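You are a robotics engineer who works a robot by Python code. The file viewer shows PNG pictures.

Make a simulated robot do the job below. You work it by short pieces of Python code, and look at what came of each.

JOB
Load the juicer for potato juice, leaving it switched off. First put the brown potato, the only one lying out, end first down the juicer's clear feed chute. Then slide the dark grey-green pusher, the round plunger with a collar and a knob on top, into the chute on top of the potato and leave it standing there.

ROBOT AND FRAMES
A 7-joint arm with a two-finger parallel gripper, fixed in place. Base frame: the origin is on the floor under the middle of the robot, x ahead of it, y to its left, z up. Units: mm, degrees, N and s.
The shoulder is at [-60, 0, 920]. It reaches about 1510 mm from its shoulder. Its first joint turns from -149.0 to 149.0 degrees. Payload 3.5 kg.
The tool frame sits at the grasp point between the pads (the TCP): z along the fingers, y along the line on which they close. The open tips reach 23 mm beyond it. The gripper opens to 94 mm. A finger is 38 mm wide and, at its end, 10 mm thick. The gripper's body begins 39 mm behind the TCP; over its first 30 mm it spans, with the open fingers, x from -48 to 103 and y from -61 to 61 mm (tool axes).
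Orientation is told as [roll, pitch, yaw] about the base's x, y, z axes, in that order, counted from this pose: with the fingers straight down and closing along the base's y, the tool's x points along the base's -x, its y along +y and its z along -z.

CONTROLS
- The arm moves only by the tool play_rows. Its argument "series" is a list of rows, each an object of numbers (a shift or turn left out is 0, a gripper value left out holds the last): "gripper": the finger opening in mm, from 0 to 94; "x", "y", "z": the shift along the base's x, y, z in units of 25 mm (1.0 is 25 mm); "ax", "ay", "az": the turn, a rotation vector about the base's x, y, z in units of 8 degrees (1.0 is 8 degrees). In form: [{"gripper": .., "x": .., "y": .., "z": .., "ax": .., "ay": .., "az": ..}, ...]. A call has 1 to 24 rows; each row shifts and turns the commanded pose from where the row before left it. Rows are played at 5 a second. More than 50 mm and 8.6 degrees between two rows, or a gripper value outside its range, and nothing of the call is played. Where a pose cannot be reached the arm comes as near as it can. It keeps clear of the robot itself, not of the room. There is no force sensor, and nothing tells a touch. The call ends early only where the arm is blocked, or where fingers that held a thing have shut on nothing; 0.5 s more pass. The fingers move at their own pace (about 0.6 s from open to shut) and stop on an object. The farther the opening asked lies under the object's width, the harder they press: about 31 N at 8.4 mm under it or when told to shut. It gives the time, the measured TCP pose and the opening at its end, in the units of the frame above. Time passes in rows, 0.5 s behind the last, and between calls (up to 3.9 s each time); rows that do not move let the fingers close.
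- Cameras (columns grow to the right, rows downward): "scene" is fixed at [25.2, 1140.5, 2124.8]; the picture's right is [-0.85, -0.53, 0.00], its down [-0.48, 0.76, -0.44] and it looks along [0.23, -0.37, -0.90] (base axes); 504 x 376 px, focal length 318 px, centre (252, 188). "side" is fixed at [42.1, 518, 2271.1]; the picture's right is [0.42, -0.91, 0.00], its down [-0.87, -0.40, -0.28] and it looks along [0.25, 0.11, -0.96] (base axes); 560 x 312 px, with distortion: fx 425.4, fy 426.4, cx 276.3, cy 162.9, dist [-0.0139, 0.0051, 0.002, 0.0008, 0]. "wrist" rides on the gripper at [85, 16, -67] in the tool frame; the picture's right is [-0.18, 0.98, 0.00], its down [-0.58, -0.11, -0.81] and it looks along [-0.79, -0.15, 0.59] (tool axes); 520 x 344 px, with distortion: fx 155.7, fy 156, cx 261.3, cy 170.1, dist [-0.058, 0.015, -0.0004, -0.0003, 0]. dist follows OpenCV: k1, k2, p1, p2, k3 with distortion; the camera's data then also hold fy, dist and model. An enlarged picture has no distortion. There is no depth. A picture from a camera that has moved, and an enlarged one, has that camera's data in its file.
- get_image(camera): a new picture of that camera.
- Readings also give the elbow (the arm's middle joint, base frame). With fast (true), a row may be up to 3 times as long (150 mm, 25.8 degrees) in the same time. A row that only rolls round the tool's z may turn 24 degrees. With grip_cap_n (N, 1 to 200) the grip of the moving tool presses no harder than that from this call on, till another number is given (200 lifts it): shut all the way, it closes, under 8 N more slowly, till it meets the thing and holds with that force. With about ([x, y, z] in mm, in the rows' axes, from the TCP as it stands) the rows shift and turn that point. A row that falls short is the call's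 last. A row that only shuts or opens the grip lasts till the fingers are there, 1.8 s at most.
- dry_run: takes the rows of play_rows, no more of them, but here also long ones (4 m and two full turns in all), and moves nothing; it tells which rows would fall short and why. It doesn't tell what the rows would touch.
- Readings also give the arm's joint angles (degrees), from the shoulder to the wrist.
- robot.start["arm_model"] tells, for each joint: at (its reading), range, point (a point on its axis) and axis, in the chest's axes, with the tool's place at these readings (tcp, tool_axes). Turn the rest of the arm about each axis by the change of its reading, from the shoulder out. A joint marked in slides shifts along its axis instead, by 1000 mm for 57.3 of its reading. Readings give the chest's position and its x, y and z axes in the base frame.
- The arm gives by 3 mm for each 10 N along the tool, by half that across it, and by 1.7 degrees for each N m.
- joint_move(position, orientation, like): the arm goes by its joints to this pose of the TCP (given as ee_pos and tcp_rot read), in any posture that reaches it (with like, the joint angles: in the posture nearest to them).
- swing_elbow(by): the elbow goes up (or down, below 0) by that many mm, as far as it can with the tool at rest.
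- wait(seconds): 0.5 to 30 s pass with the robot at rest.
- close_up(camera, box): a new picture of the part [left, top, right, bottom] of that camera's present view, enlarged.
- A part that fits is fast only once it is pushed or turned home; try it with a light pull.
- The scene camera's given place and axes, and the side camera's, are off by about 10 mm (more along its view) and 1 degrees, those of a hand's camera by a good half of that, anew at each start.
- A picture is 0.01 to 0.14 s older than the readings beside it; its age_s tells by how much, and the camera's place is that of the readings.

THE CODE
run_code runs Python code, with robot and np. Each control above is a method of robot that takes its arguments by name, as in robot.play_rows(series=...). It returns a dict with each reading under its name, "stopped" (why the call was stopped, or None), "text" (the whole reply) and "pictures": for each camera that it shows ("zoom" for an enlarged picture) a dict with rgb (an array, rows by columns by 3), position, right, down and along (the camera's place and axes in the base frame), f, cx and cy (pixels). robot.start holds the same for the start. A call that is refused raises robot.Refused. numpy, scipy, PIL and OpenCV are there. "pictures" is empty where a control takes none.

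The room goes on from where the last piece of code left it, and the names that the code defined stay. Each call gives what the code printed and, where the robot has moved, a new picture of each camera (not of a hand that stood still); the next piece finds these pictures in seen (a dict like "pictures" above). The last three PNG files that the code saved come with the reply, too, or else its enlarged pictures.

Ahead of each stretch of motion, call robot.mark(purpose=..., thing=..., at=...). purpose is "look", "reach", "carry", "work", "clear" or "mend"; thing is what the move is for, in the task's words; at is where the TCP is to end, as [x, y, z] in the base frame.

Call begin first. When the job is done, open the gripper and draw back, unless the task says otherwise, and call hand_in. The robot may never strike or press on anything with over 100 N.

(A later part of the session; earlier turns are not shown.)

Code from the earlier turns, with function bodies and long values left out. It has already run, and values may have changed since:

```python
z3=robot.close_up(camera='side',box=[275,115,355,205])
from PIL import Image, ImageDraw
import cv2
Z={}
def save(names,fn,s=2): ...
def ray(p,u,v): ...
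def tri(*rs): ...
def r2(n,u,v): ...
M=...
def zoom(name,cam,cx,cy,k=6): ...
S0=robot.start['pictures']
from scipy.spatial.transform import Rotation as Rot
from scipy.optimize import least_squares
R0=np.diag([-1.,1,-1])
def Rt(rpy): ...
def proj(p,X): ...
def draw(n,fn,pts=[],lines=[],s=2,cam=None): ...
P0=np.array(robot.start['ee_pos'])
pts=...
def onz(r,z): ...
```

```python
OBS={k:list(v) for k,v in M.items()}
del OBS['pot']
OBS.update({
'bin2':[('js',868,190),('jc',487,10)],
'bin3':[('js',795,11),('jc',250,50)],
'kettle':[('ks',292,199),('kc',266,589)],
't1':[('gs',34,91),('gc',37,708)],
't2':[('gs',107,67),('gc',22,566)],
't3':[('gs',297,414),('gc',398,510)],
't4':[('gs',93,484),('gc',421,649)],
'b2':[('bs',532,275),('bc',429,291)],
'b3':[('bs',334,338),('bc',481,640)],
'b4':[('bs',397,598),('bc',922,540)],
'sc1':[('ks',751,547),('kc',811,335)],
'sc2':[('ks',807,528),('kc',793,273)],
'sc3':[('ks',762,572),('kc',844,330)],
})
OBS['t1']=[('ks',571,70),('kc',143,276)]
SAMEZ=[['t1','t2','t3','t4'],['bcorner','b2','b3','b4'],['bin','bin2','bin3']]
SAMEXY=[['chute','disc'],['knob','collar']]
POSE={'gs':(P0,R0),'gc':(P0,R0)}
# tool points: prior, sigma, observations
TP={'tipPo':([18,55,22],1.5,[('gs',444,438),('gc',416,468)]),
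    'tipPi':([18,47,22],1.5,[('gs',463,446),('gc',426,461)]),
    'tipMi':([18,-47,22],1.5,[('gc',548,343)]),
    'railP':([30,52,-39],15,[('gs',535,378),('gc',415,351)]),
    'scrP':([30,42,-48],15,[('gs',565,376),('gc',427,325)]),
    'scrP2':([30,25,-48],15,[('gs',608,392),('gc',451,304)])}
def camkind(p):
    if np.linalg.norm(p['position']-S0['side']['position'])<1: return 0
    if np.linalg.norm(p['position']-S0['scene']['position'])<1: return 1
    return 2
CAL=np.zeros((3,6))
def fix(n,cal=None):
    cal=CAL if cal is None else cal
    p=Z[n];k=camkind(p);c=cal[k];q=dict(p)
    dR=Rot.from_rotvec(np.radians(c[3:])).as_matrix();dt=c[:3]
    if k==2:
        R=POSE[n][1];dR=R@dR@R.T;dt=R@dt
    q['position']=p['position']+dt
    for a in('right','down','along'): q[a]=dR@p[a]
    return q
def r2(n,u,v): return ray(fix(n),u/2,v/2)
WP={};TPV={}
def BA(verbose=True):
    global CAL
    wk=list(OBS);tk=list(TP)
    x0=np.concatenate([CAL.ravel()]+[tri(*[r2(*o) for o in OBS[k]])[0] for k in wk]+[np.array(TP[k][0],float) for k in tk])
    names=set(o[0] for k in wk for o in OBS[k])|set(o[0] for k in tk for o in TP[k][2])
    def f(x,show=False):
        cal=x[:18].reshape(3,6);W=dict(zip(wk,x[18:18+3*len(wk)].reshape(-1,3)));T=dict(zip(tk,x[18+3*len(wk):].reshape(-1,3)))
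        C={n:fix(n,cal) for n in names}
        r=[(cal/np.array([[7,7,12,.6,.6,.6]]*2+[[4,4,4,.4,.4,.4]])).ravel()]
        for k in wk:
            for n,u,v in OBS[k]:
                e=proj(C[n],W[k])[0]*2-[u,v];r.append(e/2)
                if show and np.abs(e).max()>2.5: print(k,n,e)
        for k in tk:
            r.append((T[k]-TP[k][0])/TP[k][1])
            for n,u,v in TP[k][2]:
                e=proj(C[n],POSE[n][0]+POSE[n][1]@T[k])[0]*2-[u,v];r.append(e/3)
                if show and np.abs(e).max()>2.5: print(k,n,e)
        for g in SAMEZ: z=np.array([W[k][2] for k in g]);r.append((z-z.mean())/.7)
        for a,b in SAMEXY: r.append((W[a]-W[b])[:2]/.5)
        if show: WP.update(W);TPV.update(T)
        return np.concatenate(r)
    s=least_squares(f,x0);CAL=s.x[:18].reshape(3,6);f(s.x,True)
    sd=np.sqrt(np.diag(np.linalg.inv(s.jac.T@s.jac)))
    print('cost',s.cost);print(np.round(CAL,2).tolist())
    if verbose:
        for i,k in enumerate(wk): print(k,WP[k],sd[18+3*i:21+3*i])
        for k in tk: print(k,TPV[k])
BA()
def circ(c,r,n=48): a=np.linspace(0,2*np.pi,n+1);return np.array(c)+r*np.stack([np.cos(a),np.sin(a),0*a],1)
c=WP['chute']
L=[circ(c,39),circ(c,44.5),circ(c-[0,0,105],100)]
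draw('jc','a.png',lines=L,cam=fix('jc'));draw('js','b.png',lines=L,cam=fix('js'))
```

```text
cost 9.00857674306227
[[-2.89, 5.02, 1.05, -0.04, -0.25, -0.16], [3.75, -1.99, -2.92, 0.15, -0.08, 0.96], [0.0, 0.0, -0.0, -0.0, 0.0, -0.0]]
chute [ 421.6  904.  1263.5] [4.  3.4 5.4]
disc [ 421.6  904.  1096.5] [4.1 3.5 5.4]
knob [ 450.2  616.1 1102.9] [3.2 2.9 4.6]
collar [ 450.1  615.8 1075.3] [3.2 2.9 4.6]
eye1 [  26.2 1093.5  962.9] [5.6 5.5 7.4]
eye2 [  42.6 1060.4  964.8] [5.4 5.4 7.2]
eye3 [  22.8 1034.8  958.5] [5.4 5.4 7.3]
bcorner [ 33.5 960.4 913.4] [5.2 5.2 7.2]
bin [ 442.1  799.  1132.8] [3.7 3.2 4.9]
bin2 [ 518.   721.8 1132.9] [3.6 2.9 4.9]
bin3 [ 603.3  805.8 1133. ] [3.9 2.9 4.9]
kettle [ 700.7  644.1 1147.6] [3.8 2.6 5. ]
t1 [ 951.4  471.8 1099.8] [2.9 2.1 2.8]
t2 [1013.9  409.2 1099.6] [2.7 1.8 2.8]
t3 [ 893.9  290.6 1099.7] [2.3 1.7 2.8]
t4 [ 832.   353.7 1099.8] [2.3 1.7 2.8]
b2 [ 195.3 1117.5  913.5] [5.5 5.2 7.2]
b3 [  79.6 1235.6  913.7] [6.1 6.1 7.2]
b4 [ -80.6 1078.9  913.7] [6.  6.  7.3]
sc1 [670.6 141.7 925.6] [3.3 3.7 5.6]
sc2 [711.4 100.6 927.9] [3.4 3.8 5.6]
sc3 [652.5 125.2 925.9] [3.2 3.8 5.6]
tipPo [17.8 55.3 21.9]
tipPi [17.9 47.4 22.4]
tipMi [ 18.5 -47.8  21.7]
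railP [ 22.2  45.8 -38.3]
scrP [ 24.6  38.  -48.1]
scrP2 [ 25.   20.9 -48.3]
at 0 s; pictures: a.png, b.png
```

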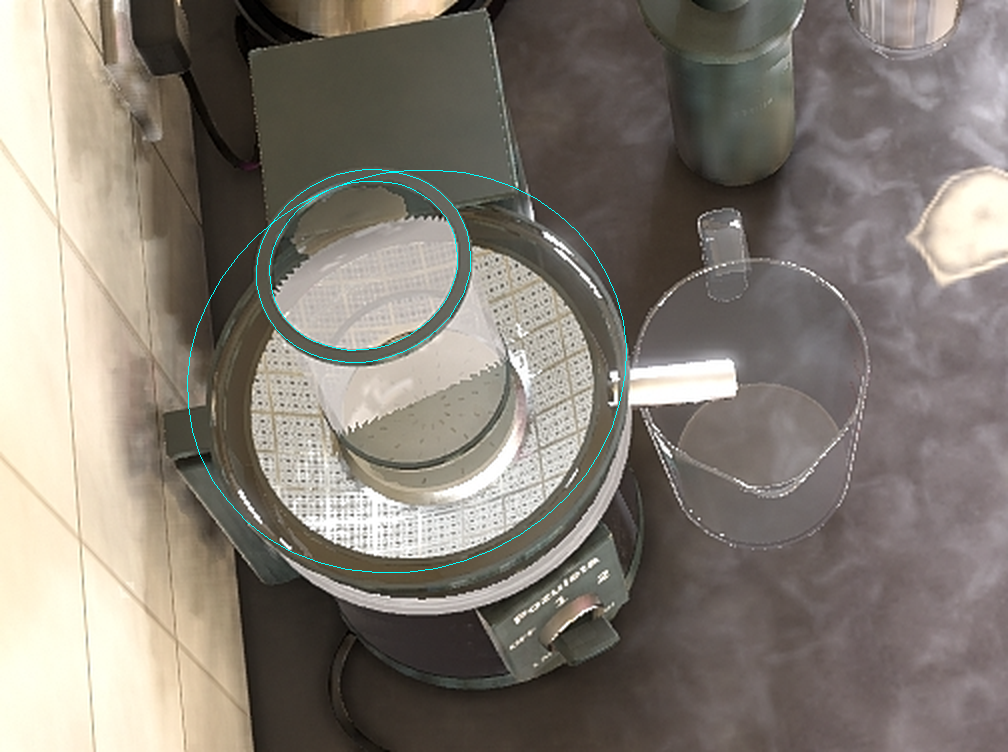

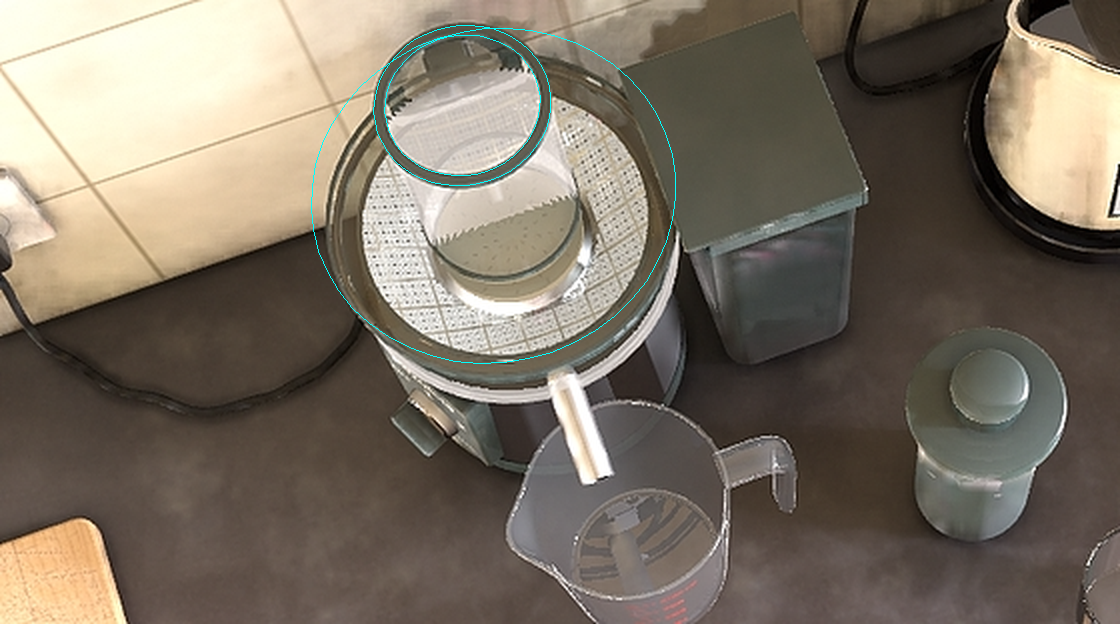

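```python
from scipy.interpolate import PchipInterpolator, CubicSpline
def RY(yaw,tilt,roll=0): # tilt>0: fingers point outward
    return Rt([roll,-tilt,yaw])
CUR={'p':P0.copy(),'a':np.array([0.,0,0]),'r':robot.start}
def path(wps,n,start=None,ease=(.2,.2)):
    s0=np.concatenate([CUR['p'],CUR['a']]) if start is None else np.array(start,float)
    W=np.array([s0]+[list(w)+[0]*(6-len(w)) for w in wps],float)
    d=np.maximum(np.linalg.norm(np.diff(W[:,:3],axis=0),axis=1)/50,np.linalg.norm(np.diff(W[:,3:],axis=0),axis=1)/8.6)
    s=np.concatenate([[0],np.cumsum(d)]);s/=s[-1]
    f=PchipInterpolator(s,W)
    ss=np.linspace(0,1,600);Q=f(ss)
    dd=np.maximum(np.linalg.norm(np.diff(Q[:,:3],axis=0),axis=1)/50,np.linalg.norm(np.diff(Q[:,3:],axis=0),axis=1)/8.6)
    cs=np.concatenate([[0],np.cumsum(dd)]);cs/=cs[-1]
    t=(np.arange(n)+.5)/n
    v=np.minimum(1,np.minimum((t+.02)/max(ease[0],1e-6),(1.02-t)/max(ease[1],1e-6)))
    u=np.concatenate([[0],np.cumsum(v)]);u/=u[-1]
    return f(np.interp(u,cs,ss))
def rows(Q,g=None):
    out=[]
    for i,(a,b) in enumerate(zip(Q[:-1],Q[1:])):
        d=(b[:3]-a[:3])/25;w=np.degrees(Rot.from_matrix(RY(*b[3:])@RY(*a[3:]).T).as_rotvec())/8
        r=dict(zip(['x','y','z','ax','ay','az'],map(float,[*d,*w])))
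        if g is not None: r['gripper']=float(g if np.isscalar(g) else g[i])
        out.append(r)
    return out
def info(Q):
    rr=rows(Q)
    j6=[]
    for q in Q:
        z=RY(*q[3:])[:,2];w=q[:3]-172*z-[-60,0,920];j6.append(np.degrees(np.arccos(z@w/np.linalg.norm(w))))
    print('max step',max(25*np.linalg.norm([r['x'],r['y'],r['z']]) for r in rr),max(8*np.linalg.norm([r['ax'],r['ay'],r['az']]) for r in rr),'j6',max(j6))
def go(Q,g=None,**k):
    r=robot.play_rows(series=rows(Q,g),**k)
    CUR['p']=Q[-1,:3].copy();CUR['a']=Q[-1,3:].copy();CUR['r']=r
    print(r['text']);print('cmd',Q[-1],'stopped',r['stopped'])
    return r
Q1=path([[905,175,1150,5,2],[730,330,1200,22,8],[420,575,1200,50,12]],20,ease=(.2,.12))
Q2=path([[200,830,1140,72,5],[28,1074,1025,88,-8]],20,start=Q1[-1],ease=(.12,.3))
info(Q1);info(Q2);print(Q1)
print(robot.dry_run(series=rows(Q1))['text'])
```

```text
max step 41.96035538629387 3.4288627931417843 j6 110.8064168023911
max step 40.03496730717654 2.7976572155537083 j6 112.02494944983084
[[ 962.9  167.1 1071.8    0.     0.     0. ]
 [ 958.2  167.2 1080.     0.4    0.2    0. ]
 [ 948.3  167.8 1097.3    1.2    0.5    0. ]
 [ 932.   170.  1122.8    2.6    1.1    0. ]
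 [ 903.3  175.4 1151.     5.2    2.1    0. ]
 [ 869.3  192.7 1167.8    8.3    3.3    0. ]
 [ 839.   219.  1179.9   11.3    4.5    0. ]
 [ 810.4  248.4 1188.7   14.2    5.6    0. ]
 [ 782.2  278.8 1195.1   17.     6.6    0. ]
 [ 753.1  308.8 1199.    19.8    7.5    0. ]
 [ 721.9  336.8 1200.    22.8    8.2    0. ]
 [ 689.7  363.7 1200.    25.8    8.8    0. ]
 [ 657.3  390.3 1200.    28.8    9.4    0. ]
 [ 624.7  416.8 1200.    31.8   10.     0. ]
 [ 592.   443.  1200.    34.8   10.5    0. ]
 [ 559.1  469.1 1200.    37.7   11.     0. ]
 [ 526.   494.9 1200.    40.7   11.4    0. ]
 [ 492.7  520.5 1200.    43.6   11.7    0. ]
 [ 459.3  545.8 1200.    46.6   11.9    0. ]
 [ 432.7  565.6 1200.    48.9   12.     0. ]
 [ 420.   575.  1200.    50.    12.     0. ]]
would fall short: row 3, 4, 5, 6, 16, 17, 18, 19, 20 (row 3: the arm would meet the robot's body; short by 4.0 mm and 0.0 degrees; no clear posture reaches the last pose from here; it does with the tool turned by [15.0, 1.0, 2.0] degrees about the base axes)
at 0 s; pictures: scene, wrist, side
```

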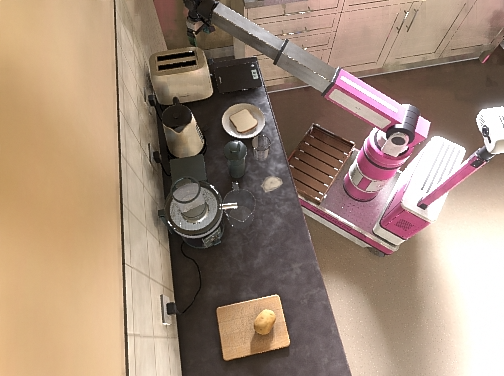

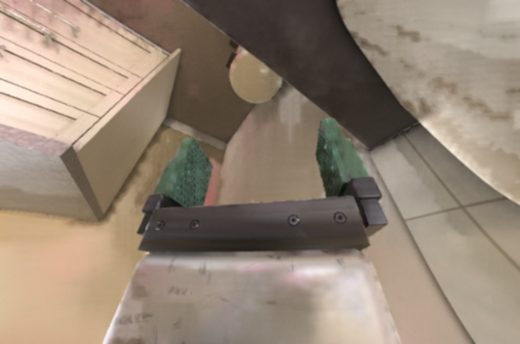

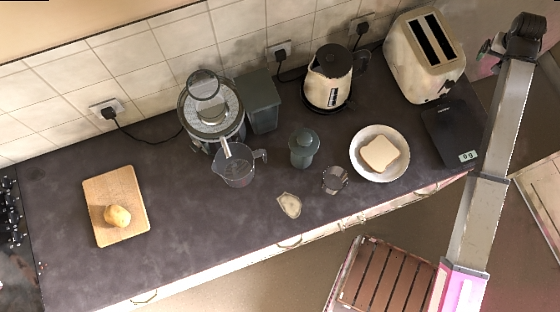

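```python
Q1=path([[905,175,1150,5,7],[730,330,1200,22,15],[420,575,1200,50,19]],20,ease=(.2,.12))
Q2=path([[200,830,1140,72,10],[28,1074,1025,88,0]],20,start=Q1[-1],ease=(.12,.3))
info(Q1);info(Q2)
print(robot.dry_run(series=rows(Q1))['text'])
QA=np.vstack([Q1[::3][:-1],Q2[::2]])
print(robot.dry_run(series=rows(QA))['text'])
QB=np.vstack([Q1[::5][:-1],Q2[::5],[[28,1074,944,88,-5,0],[35,1065,1030,88,5,0],[200,980,1280,75,55,0],[421,904,1345,62,85,0],[421,904,1290,62,85,0],[380,820,1320,62,70,0],[450,616,1170,50,35,0],[450,616,1108,50,35,0],[450,700,1400,50,35,0],[421,904,1490,62,35,0],[421,904,1380,62,35,0]]])
print(len(QB),robot.dry_run(series=rows(QB))['text'])
```

```text
max step 41.96035538629387 3.908816931895948 j6 107.34932213310914
max step 40.03496730717654 2.904836936211134 j6 104.89282365099668
every row is in reach
every row is in reach
20 every row is in reach
at 0 s; pictures: scene, wrist, side
```

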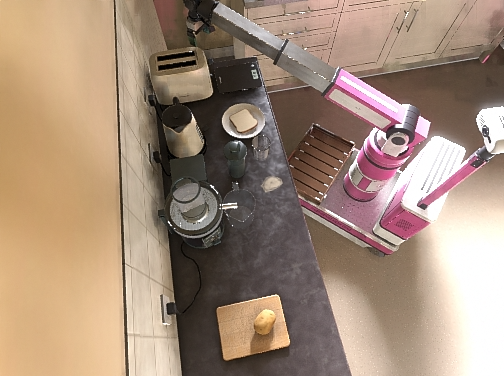

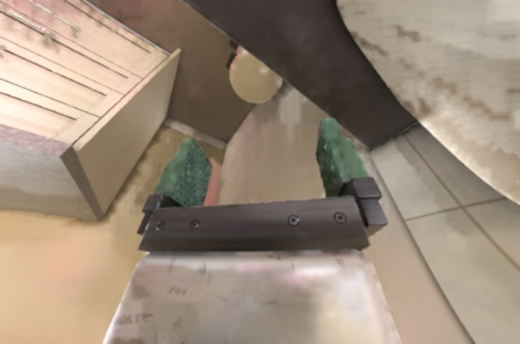

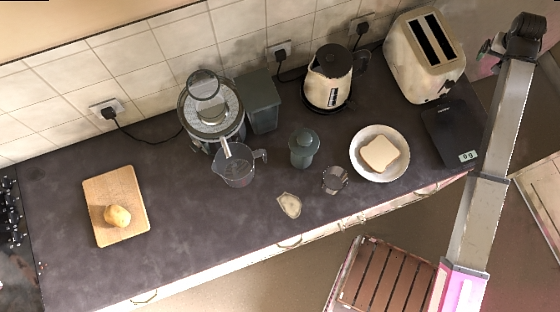

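```python
def pose():
    r=CUR['r'];return np.array(r['ee_pos'],float),Rt(r['tcp_rot'])
def shots(tag,X=None,k=4,wrist=True):
    P,R=pose()
    X=P-20*R[:,2] if X is None else X
    for cam,n,full in(('side',tag+'s','S'),('scene',tag+'c','C')):
        u,v=proj(fix(full),X)[0];zoom(n,cam,u,v,k*(.8 if cam=='side' else 1.15));POSE[n]=(P,R)
    if wrist:
        Z[tag+'w']=robot.get_image(camera='wrist')['pictures']['wrist'];POSE[tag+'w']=(P,R)
robot.mark(purpose='reach',thing='brown potato',at=[28,1074,944])
r=go(Q1,94)
if r['stopped'] is None and np.linalg.norm(pose()[0]-Q1[-1,:3])<6:
    shots('m')
    r=go(Q2,94)
    shots('n',X=np.array([28,1070,1010]))
    save(['ns'],'a.png');save(['nc'],'b.png');save(['nw'],'c.png')
```

```text
clock: 5.1
ee_pos: [419.3, 574.8, 1202.2]
tcp_rot: [0.0, -18.9, 49.9]
gripper_width: 93.7
joint angles: [-50.1, 122.7, 6.6, 9.7, -0.1, -103.8, 0.2]
elbow: [330.9, 467.0, 1311.4]
joints allow a turn about the tool's z of: [170.0, -170.0]
chest position: [-60.5, 1.0, 918.0]
chest axes: [[1.0, 0.0001, 0.0004], [-0.0001, 1.0, -0.001], [-0.0004, 0.001, 1.0]]
cmd [ 420.  575. 1200.   50.   19.    0.] stopped None
clock: 9.6
ee_pos: [26.3, 1074.5, 1024.8]
tcp_rot: [0.2, 0.0, 87.7]
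gripper_width: 93.7
joint angles: [-85.3, 104.6, 15.1, 17.7, 0.3, -104.5, -2.4]
elbow: [21.8, 976.2, 1175.2]
joints allow a turn about the tool's z of: [170.0, -170.0]
chest position: [-60.8, 2.5, 919.7]
chest axes: [[1.0, 0.0, 0.0007], [0.0, 1.0, -0.002], [-0.0007, 0.002, 1.0]]
cmd [  28. 1074. 1025.   88.    0.    0.] stopped None
at 10 s; pictures: scene, wrist, side, a.png, b.png, c.png
```

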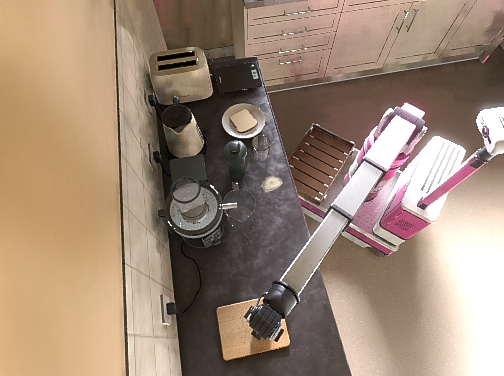

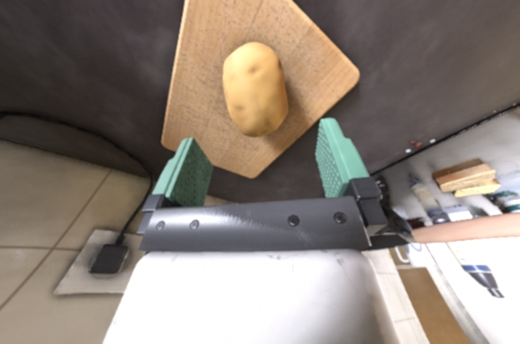

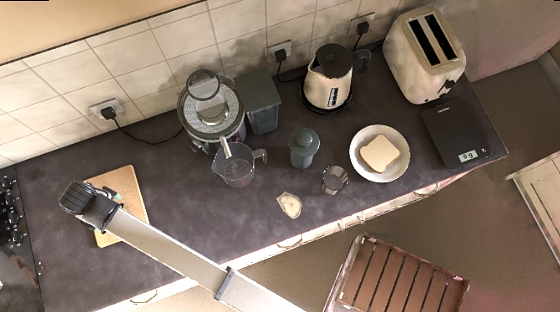

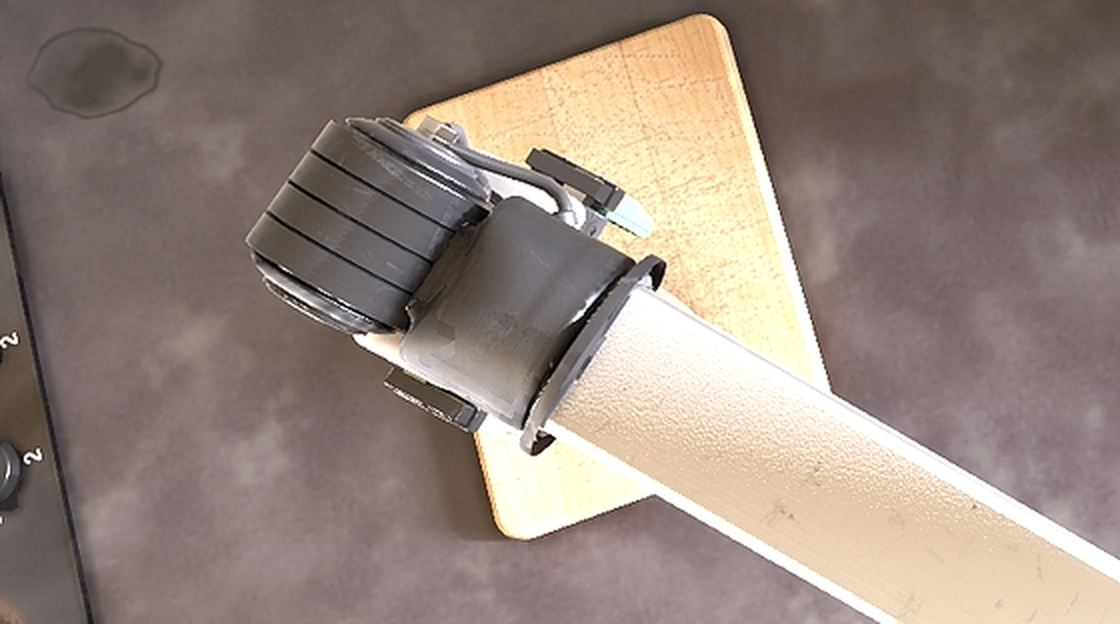

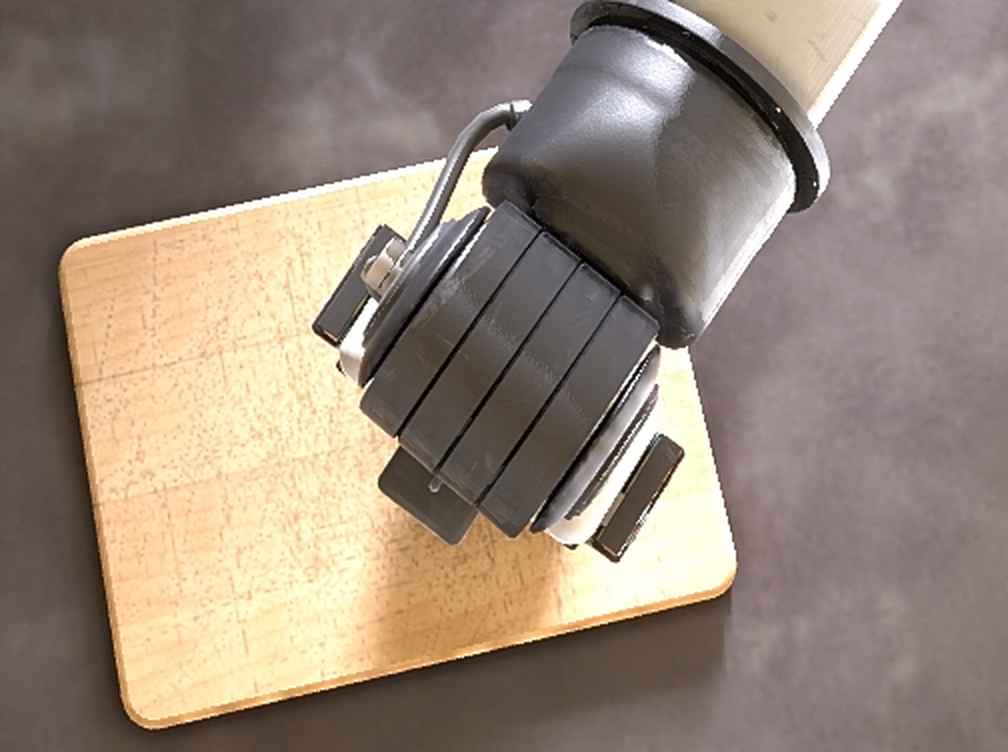

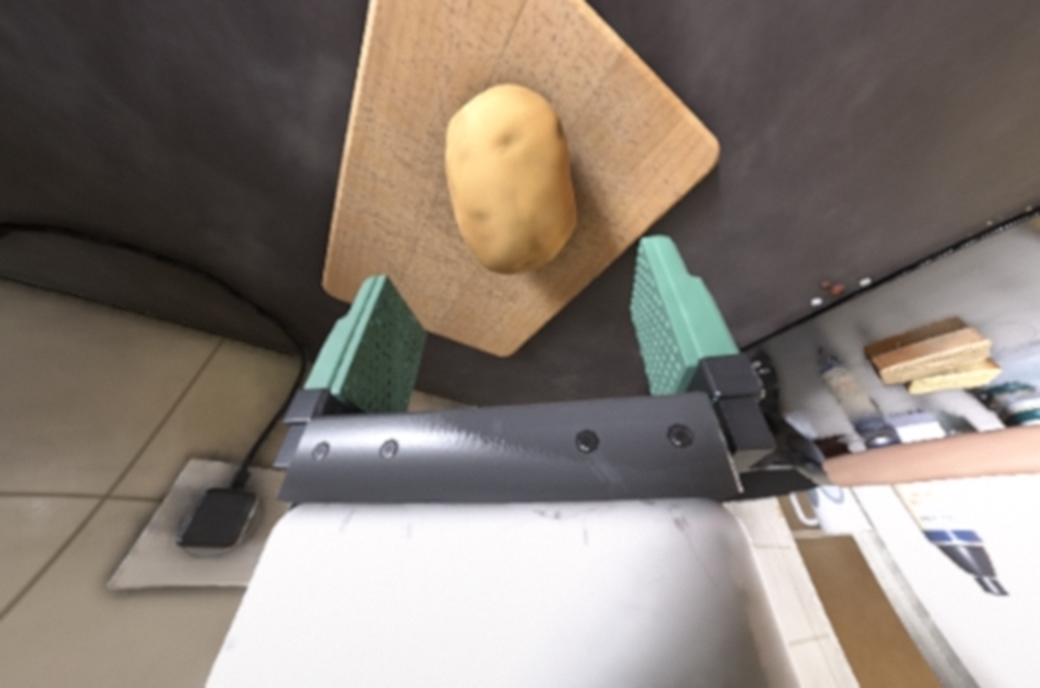

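```python
def tp(n,pts): P,R=POSE[n];return [P+R@np.array(x,float) for x in pts]
G=[[x,y,22] for x in(-18,18) for y in(-55,-47,47,55)]+[[25,y,-48] for y in(-38,-21,21,38)]
draw('ms','a.png',tp('ms',G),cam=fix('ms'));draw('mc','b.png',tp('mc',G),cam=fix('mc'))
draw('mw','c.png',tp('mw',G)+[WP[k] for k in('knob','collar','chute','bin','bin2','bin3','kettle')],cam=fix('mw'),s=3)
```

```text
at 10 s; pictures: a.png, b.png, c.png
```

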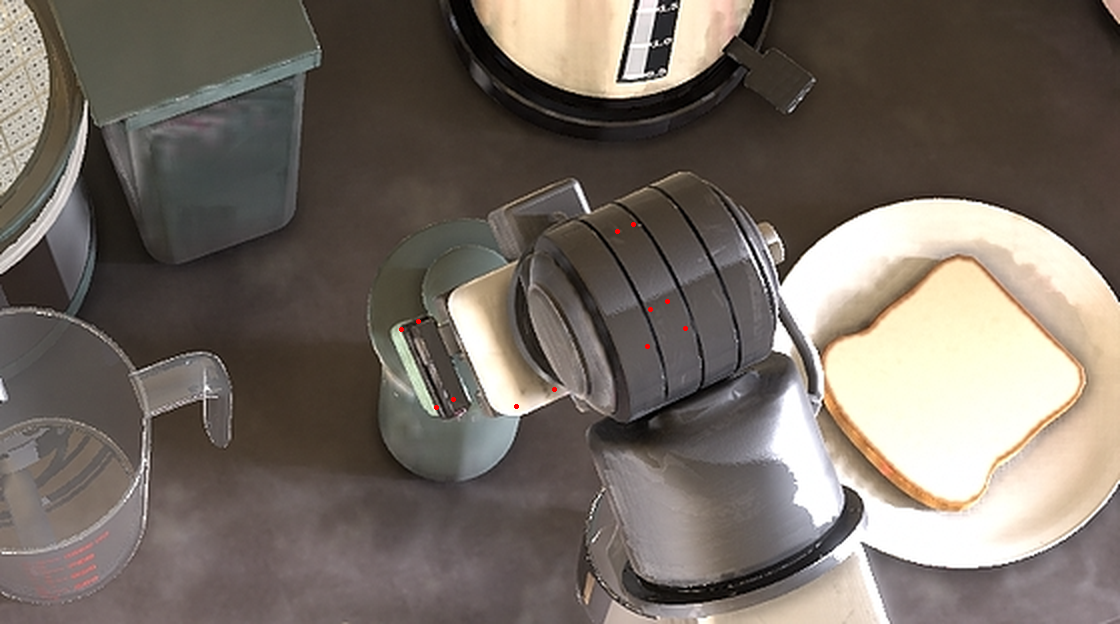

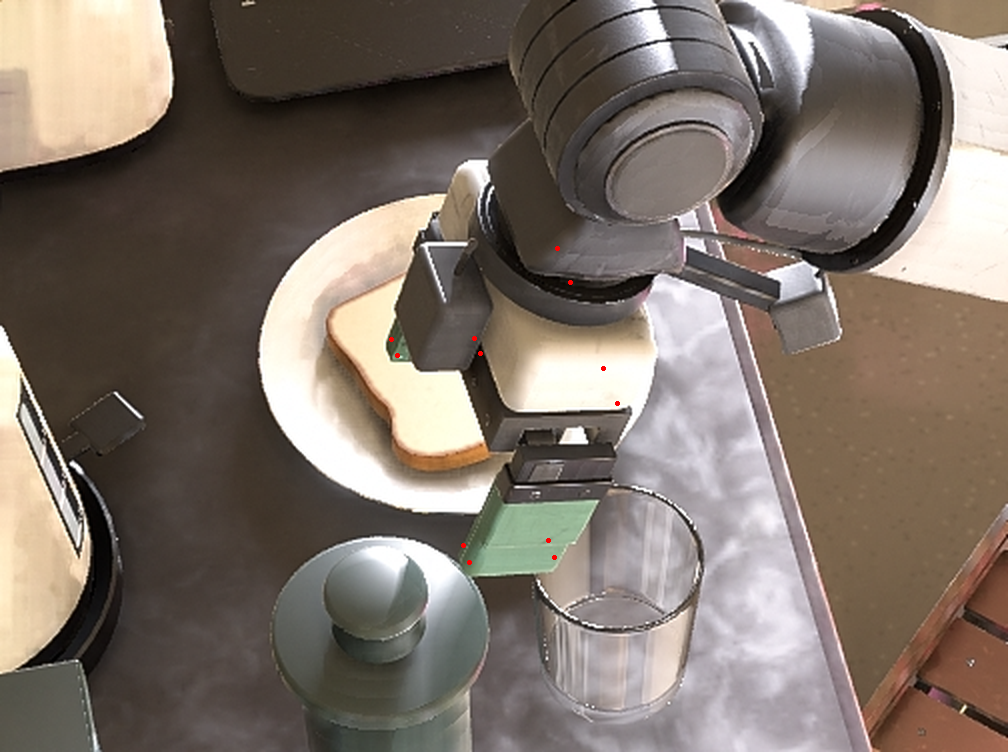

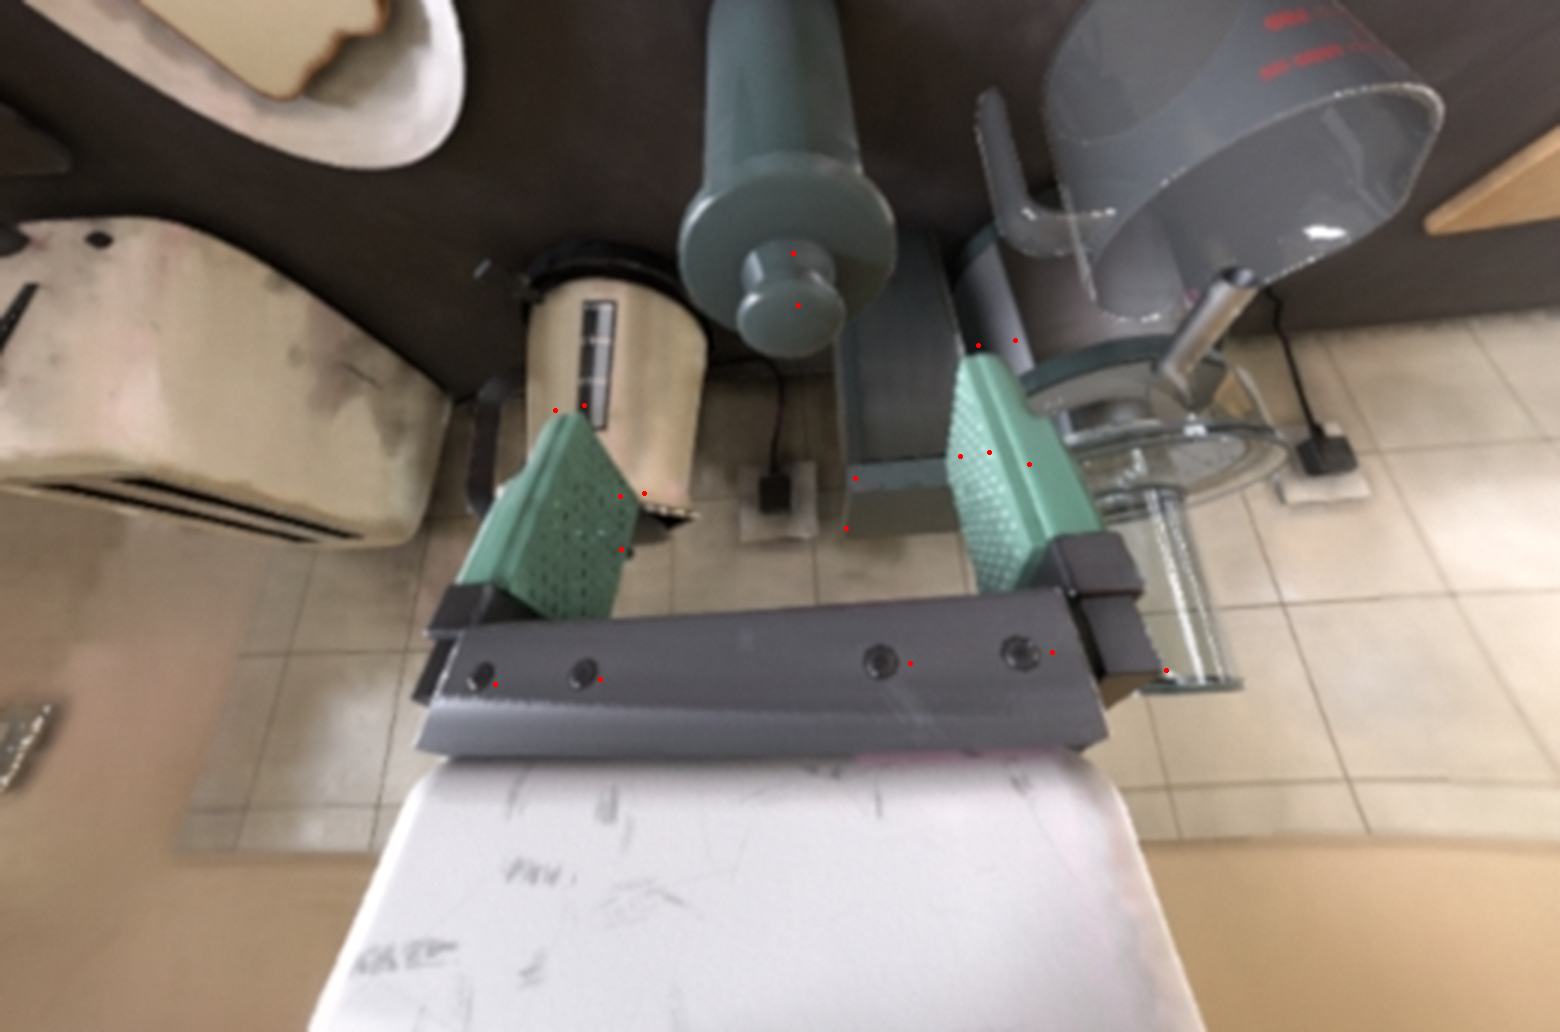

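```python
zoom('nz','wrist',260,95,2);POSE['nz']=pose()
draw('nz','a.png',tp('nz',G)+[WP[k] for k in('eye1','eye2','eye3','b2','b3','b4')],cam=fix('nz'))
draw('ns','b.png',tp('ns',G),cam=fix('ns'))
draw('nc','c.png',tp('nc',[[x,y,-50] for x in(-20,20) for y in(-61,61)]),cam=fix('nc'))
```

```text
at 10 s; pictures: a.png, b.png, c.png
```

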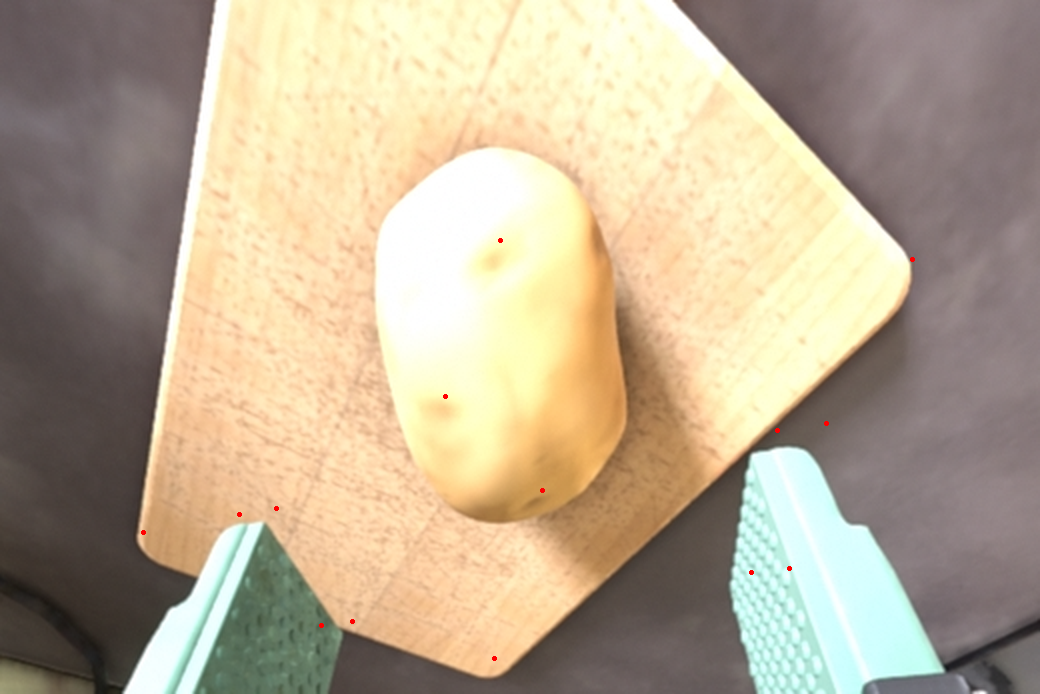

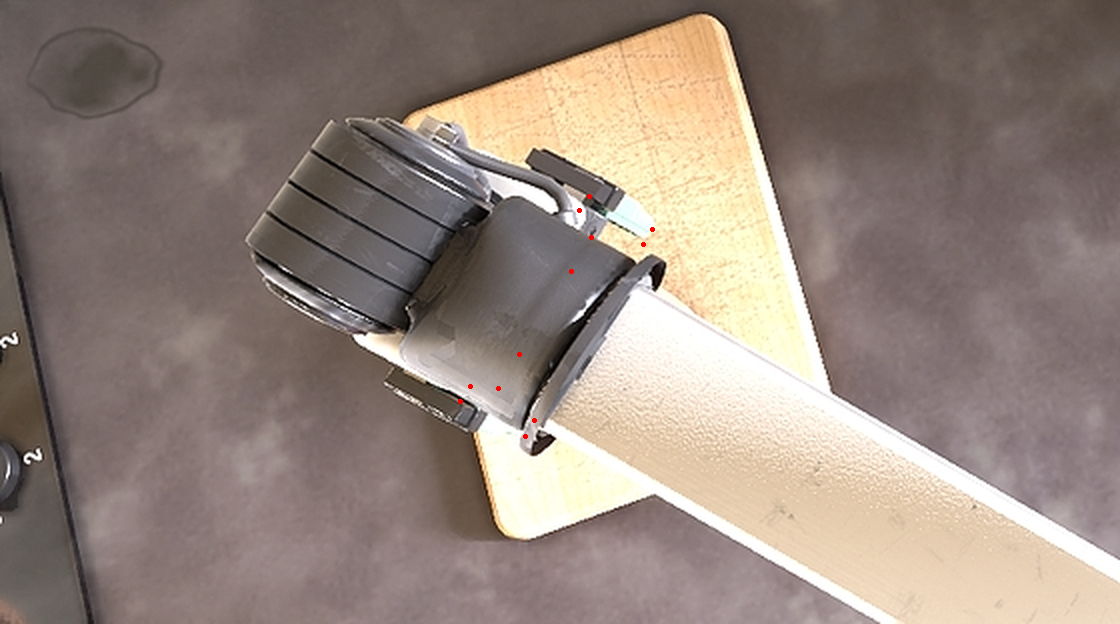

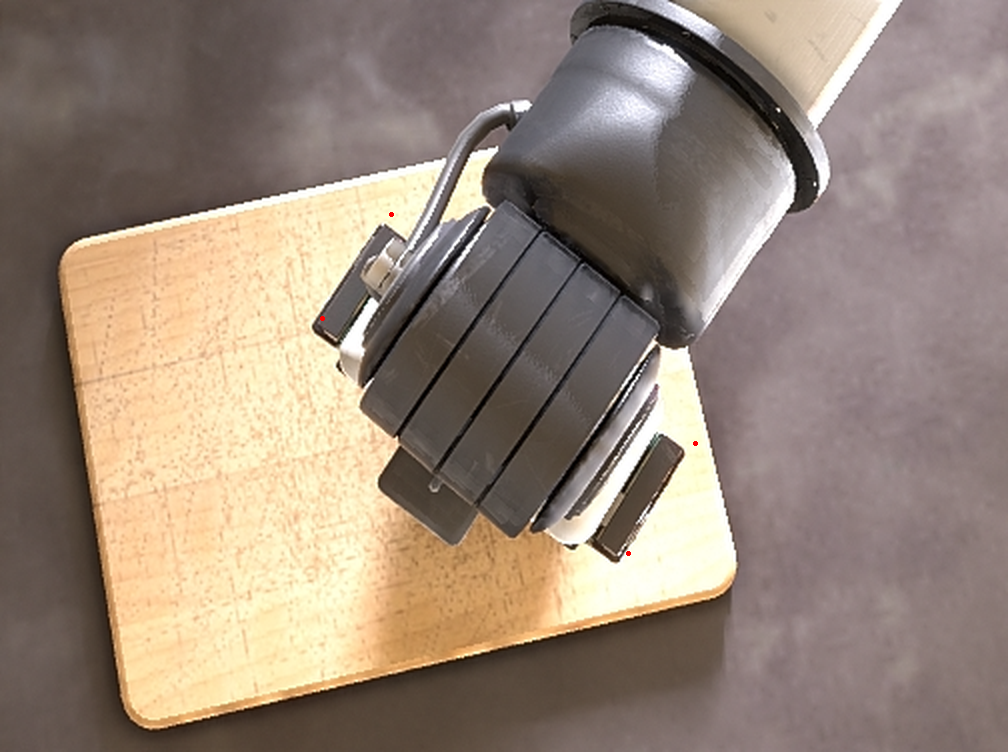

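```python
OBS['eye3'].append(('nz',492,258));OBS['eye2'].append(('nz',437,407));OBS['eye1'].append(('nz',533,502))
OBS['b3'].append(('nw',505,355));OBS['b4'].append(('nw',718,150))
OBS['kettle'].append(('mw',622/1.5,553/1.5));OBS['bin3'].append(('mw',848/1.5,535/1.5));OBS['knob'].append(('mw',791/1.5,318/1.5))
TP['tipPo'][2].extend([('mc',555,571),('nz',800,447)]);TP['tipPi'][2].append(('nz',752,454));TP['tipMi'][2].extend([('ns',646,238),('nz',264,521)])
TP['tipMo']=([18,-55,22],1.5,[('ns',655,224),('nz',230,525)])
TP['tipPo2']=([-18,55,22],1.5,[('mc',467,576),('ms',392,326)])
TP['tipMi2']=([-18,-47,22],1.5,[('nz',343,631)])
TP['scrP'][2].append(('nw',680,435));TP['scrP2'][2].append(('nw',587,440))
TP['c1']=([20,-61,-30],np.array([1,1,6]),[('nc',384,223)])
TP['c2']=([-20,-61,-30],np.array([1,1,6]),[('nc',312,331),('ns',535,147)])
TP['c3']=([20,61,-30],np.array([1,1,6]),[('nc',686,449)])
TP['c4']=([-20,61,-30],np.array([1,1,6]),[('nc',616,563),('ns',383,385)])
BA()
for n,pp in(('ts',[(402,320),(430,245),(500,198),(560,202),(670,265),(726,335),(705,425),(625,474),(520,445),(435,402)]),('tc',[(525,224),(600,242),(646,325),(610,420),(565,502),(495,527),(420,497),(380,420),(392,360),(445,283)]),('nz',[(495,148),(395,205),(376,280),(395,400),(430,490),(626,410),(616,320),(590,205)])):
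    print(n,np.array([onz(r2(n,u,v),942)[:2] for u,v in pp]).round(1).tolist())
print(tri(r2('ts',564,335),r2('tc',513,377)))
```

```text
b3 nw [ 0.6 -3.2]
tipPo mc [-2.6 -5. ]
tipPo2 mc [-1.5 -2.7]
tipPo2 ms [1.2 2.5]
c2 ns [2.8 1. ]
c4 ns [3.1 0.4]
cost 28.668336370303862
[[0.02, 1.15, 1.96, 0.03, -0.12, 0.0], [6.2, -5.39, -0.77, 0.15, 0.12, 1.11], [4.0, 4.5, -1.41, 0.32, 0.39, -0.01]]
chute [ 420.7  901.8 1265.4] [0.9 0.7 1.7]
disc [ 420.6  902.  1098.1] [0.9 0.7 1.9]
knob [ 449.6  614.5 1104.7] [0.8 0.7 1.4]
collar [ 449.4  614.2 1077.2] [0.8 0.7 1.7]
eye1 [  24.7 1090.2  966.4] [0.6 0.8 1.5]
eye2 [  41.  1057.2  967.3] [0.6 0.7 1.6]
eye3 [  21.1 1031.7  961.9] [0.6 0.7 2. ]
bcorner [ 32.1 957.1 918. ] [0.6 0.7 1.8]
bin [ 441.1  797.1 1134.8] [0.9 0.7 1.6]
bin2 [ 517.   720.3 1134.9] [1.2 1.  1.7]
bin3 [ 601.6  804.6 1135.1] [1.3 1.  1.7]
kettle [ 699.7  643.5 1148.7] [1.8 1.2 2.4]
t1 [ 950.5  471.8 1100.2] [2.  1.5 2. ]
t2 [1012.9  409.5 1100. ] [1.9 1.1 1.9]
t3 [ 893.6  290.7 1100.2] [1.7 1.2 1.9]
t4 [ 831.7  353.5 1100.3] [1.6 1.1 1.9]
b2 [ 193.  1114.4  918.2] [1.1 1.1 1.9]
b3 [  77.5 1232.3  918.8] [1.  1.2 1.8]
b4 [ -82.1 1075.3  918.5] [0.9 1.  1.8]
sc1 [670.  141.9 927.6] [2.8 3.1 5.1]
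sc2 [710.9 100.9 929.8] [3.  3.3 5.2]
sc3 [652.  125.4 928.1] [2.8 3.2 5.2]
tipPo [17.9 55.9 22.3]
tipPi [17.8 47.5 22.4]
tipMi [ 18.9 -48.1  22.1]
railP [ 22.5  46.2 -38.6]
scrP [ 25.1  38.7 -48.6]
scrP2 [ 24.7  20.8 -48.1]
tipMo [ 18.9 -55.8  22.4]
tipPo2 [-18.8  56.7  22.9]
tipMi2 [-17.7 -47.5  22. ]
c1 [ 20.6 -61.4 -32.4]
c2 [-21.1 -60.9 -41.2]
c3 [ 20.9  61.2 -32.8]
c4 [-20.7  61.  -42.4]
ts [[12.9, 1103.6], [33.3, 1107.2], [51.9, 1096.8], [57.6, 1081.8], [55.1, 1046.6], [45.0, 1023.7], [22.1, 1016.8], [2.2, 1029.4], [-2.7, 1058.3], [-2.2, 1084.5]]
tc [[45.3, 1025.4], [24.5, 1017.6], [1.7, 1029.4], [-2.7, 1056.5], [-3.2, 1081.5], [9.9, 1097.7], [31.7, 1102.8], [52.1, 1092.3], [57.8, 1077.2], [56.2, 1051.6]]
nz [[17.7, 1019.7], [41.3, 1024.2], [51.5, 1037.1], [59.1, 1066.5], [60.3, 1097.9], [-3.2, 1083.7], [-2.9, 1058.7], [0.2, 1033.5]]
(array([  26.8, 1062.1,  943.3]), [0.4, 0.4])
at 10 s; pictures: none, as the robot has not moved
```

```python
robot.mark(purpose='reach',thing='brown potato',at=[28,1070,948])
Q=path([[28.7,1070,948,88.5,-5]],6,ease=(.3,.5))
r=go(Q,94)
if r['stopped'] is None and np.linalg.norm(pose()[0]-Q[-1,:3])<4:
    r=robot.play_rows(series=[{'gripper':0}]);CUR['r']=r;print(r['text'])
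shots('o')
save(['ow'],'c.png')
```

```text
clock: 11.1
ee_pos: [28.6, 1071.6, 947.4]
tcp_rot: [0.0, 5.0, 88.7]
gripper_width: 93.7
joint angles: [-85.3, 100.6, 14.9, 17.5, -0.3, -105.4, -3.4]
elbow: [22.8, 986.7, 1104.1]
joints allow a turn about the tool's z of: [170.0, -160.0]
chest position: [-60.8, 2.5, 919.7]
chest axes: [[1.0, 0.0, 0.0007], [0.0, 1.0, -0.0019], [-0.0007, 0.0019, 1.0]]
cmd [  28.7 1070.   948.    88.5   -5.     0. ] stopped None
clock: 12.6
ee_pos: [28.7, 1071.2, 947.5]
tcp_rot: [0.0, 5.1, 88.7]
gripper_width: 59.5
joint angles: [-85.3, 100.6, 14.9, 17.5, -0.3, -105.5, -3.5]
elbow: [24.3, 982.7, 1106.3]
joints allow a turn about the tool's z of: [170.0, -160.0]
chest position: [-60.8, 2.5, 919.7]
chest axes: [[1.0, 0.0, 0.0007], [0.0, 1.0, -0.002], [-0.0007, 0.002, 1.0]]
at 13 s; pictures: scene, wrist, side, c.png
```

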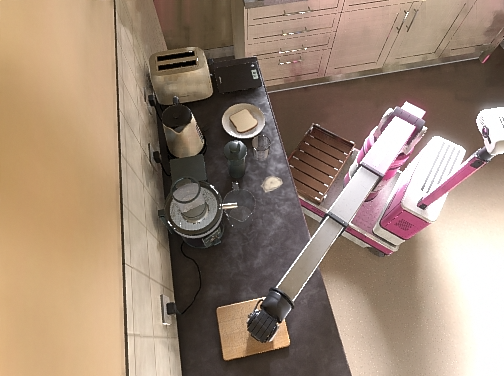

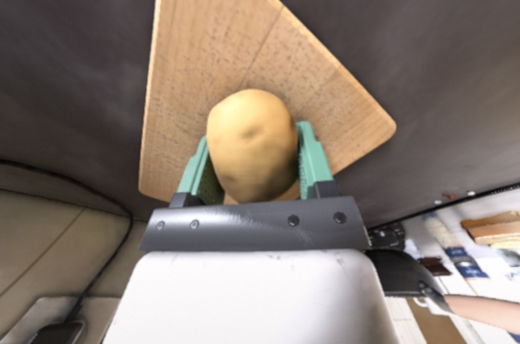

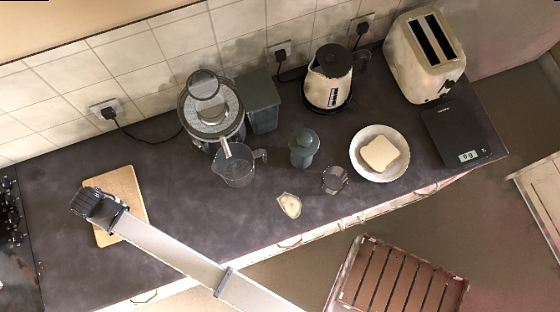

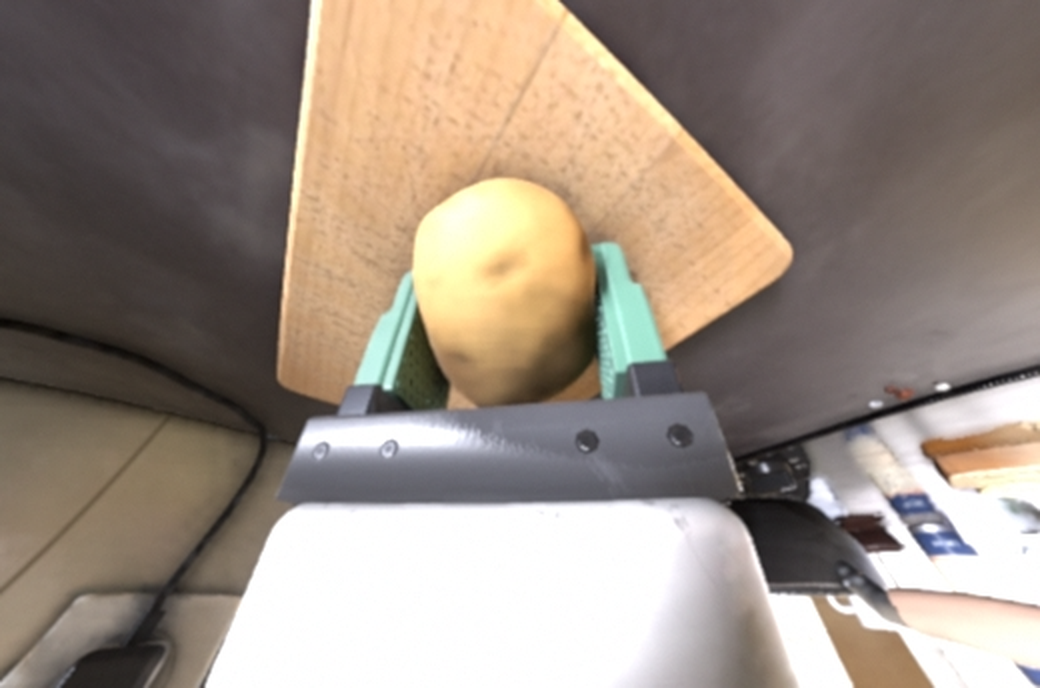

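```python
c=WP['chute'];u=np.array([np.cos(np.radians(62)),np.sin(np.radians(62)),0])
T=c-4*u
robot.mark(purpose='carry',thing='brown potato',at=[float(T[0]),float(T[1]),1292])
Q=path([[36,1064,1020,88,3],[170,995,1240,76,48],[320,935,1333,66,76],[T[0],T[1],1337,62,85]],19,ease=(.2,.25))
info(Q);print(robot.dry_run(series=rows(Q))['text'])
r=go(Q)
shots('q',X=c+[0,0,30],k=5)
save(['qs'],'a.png');save(['qc'],'b.png');save(['qw'],'c.png')
```

```text
max step 41.75717643046764 7.183922716995257 j6 105.3688224394802
every row is in reach
clock: 16.9
ee_pos: [418.5, 899.7, 1339.1]
tcp_rot: [-1.8, -85.0, 63.8]
gripper_width: 59.5
joint angles: [-61.9, 117.2, 10.7, 12.9, 0.3, -32.2, -0.4]
elbow: [298.9, 669.2, 1309.6]
joints allow a turn about the tool's z of: [170.0, -170.0]
chest position: [-60.6, 2.1, 919.8]
chest axes: [[1.0, 0.0, 0.0004], [0.0, 1.0, -0.0015], [-0.0004, 0.0015, 1.0]]
cmd [ 418.9  898.3 1337.    62.    85.     0. ] stopped None
at 17 s; pictures: scene, wrist, side, a.png, b.png, c.png
```

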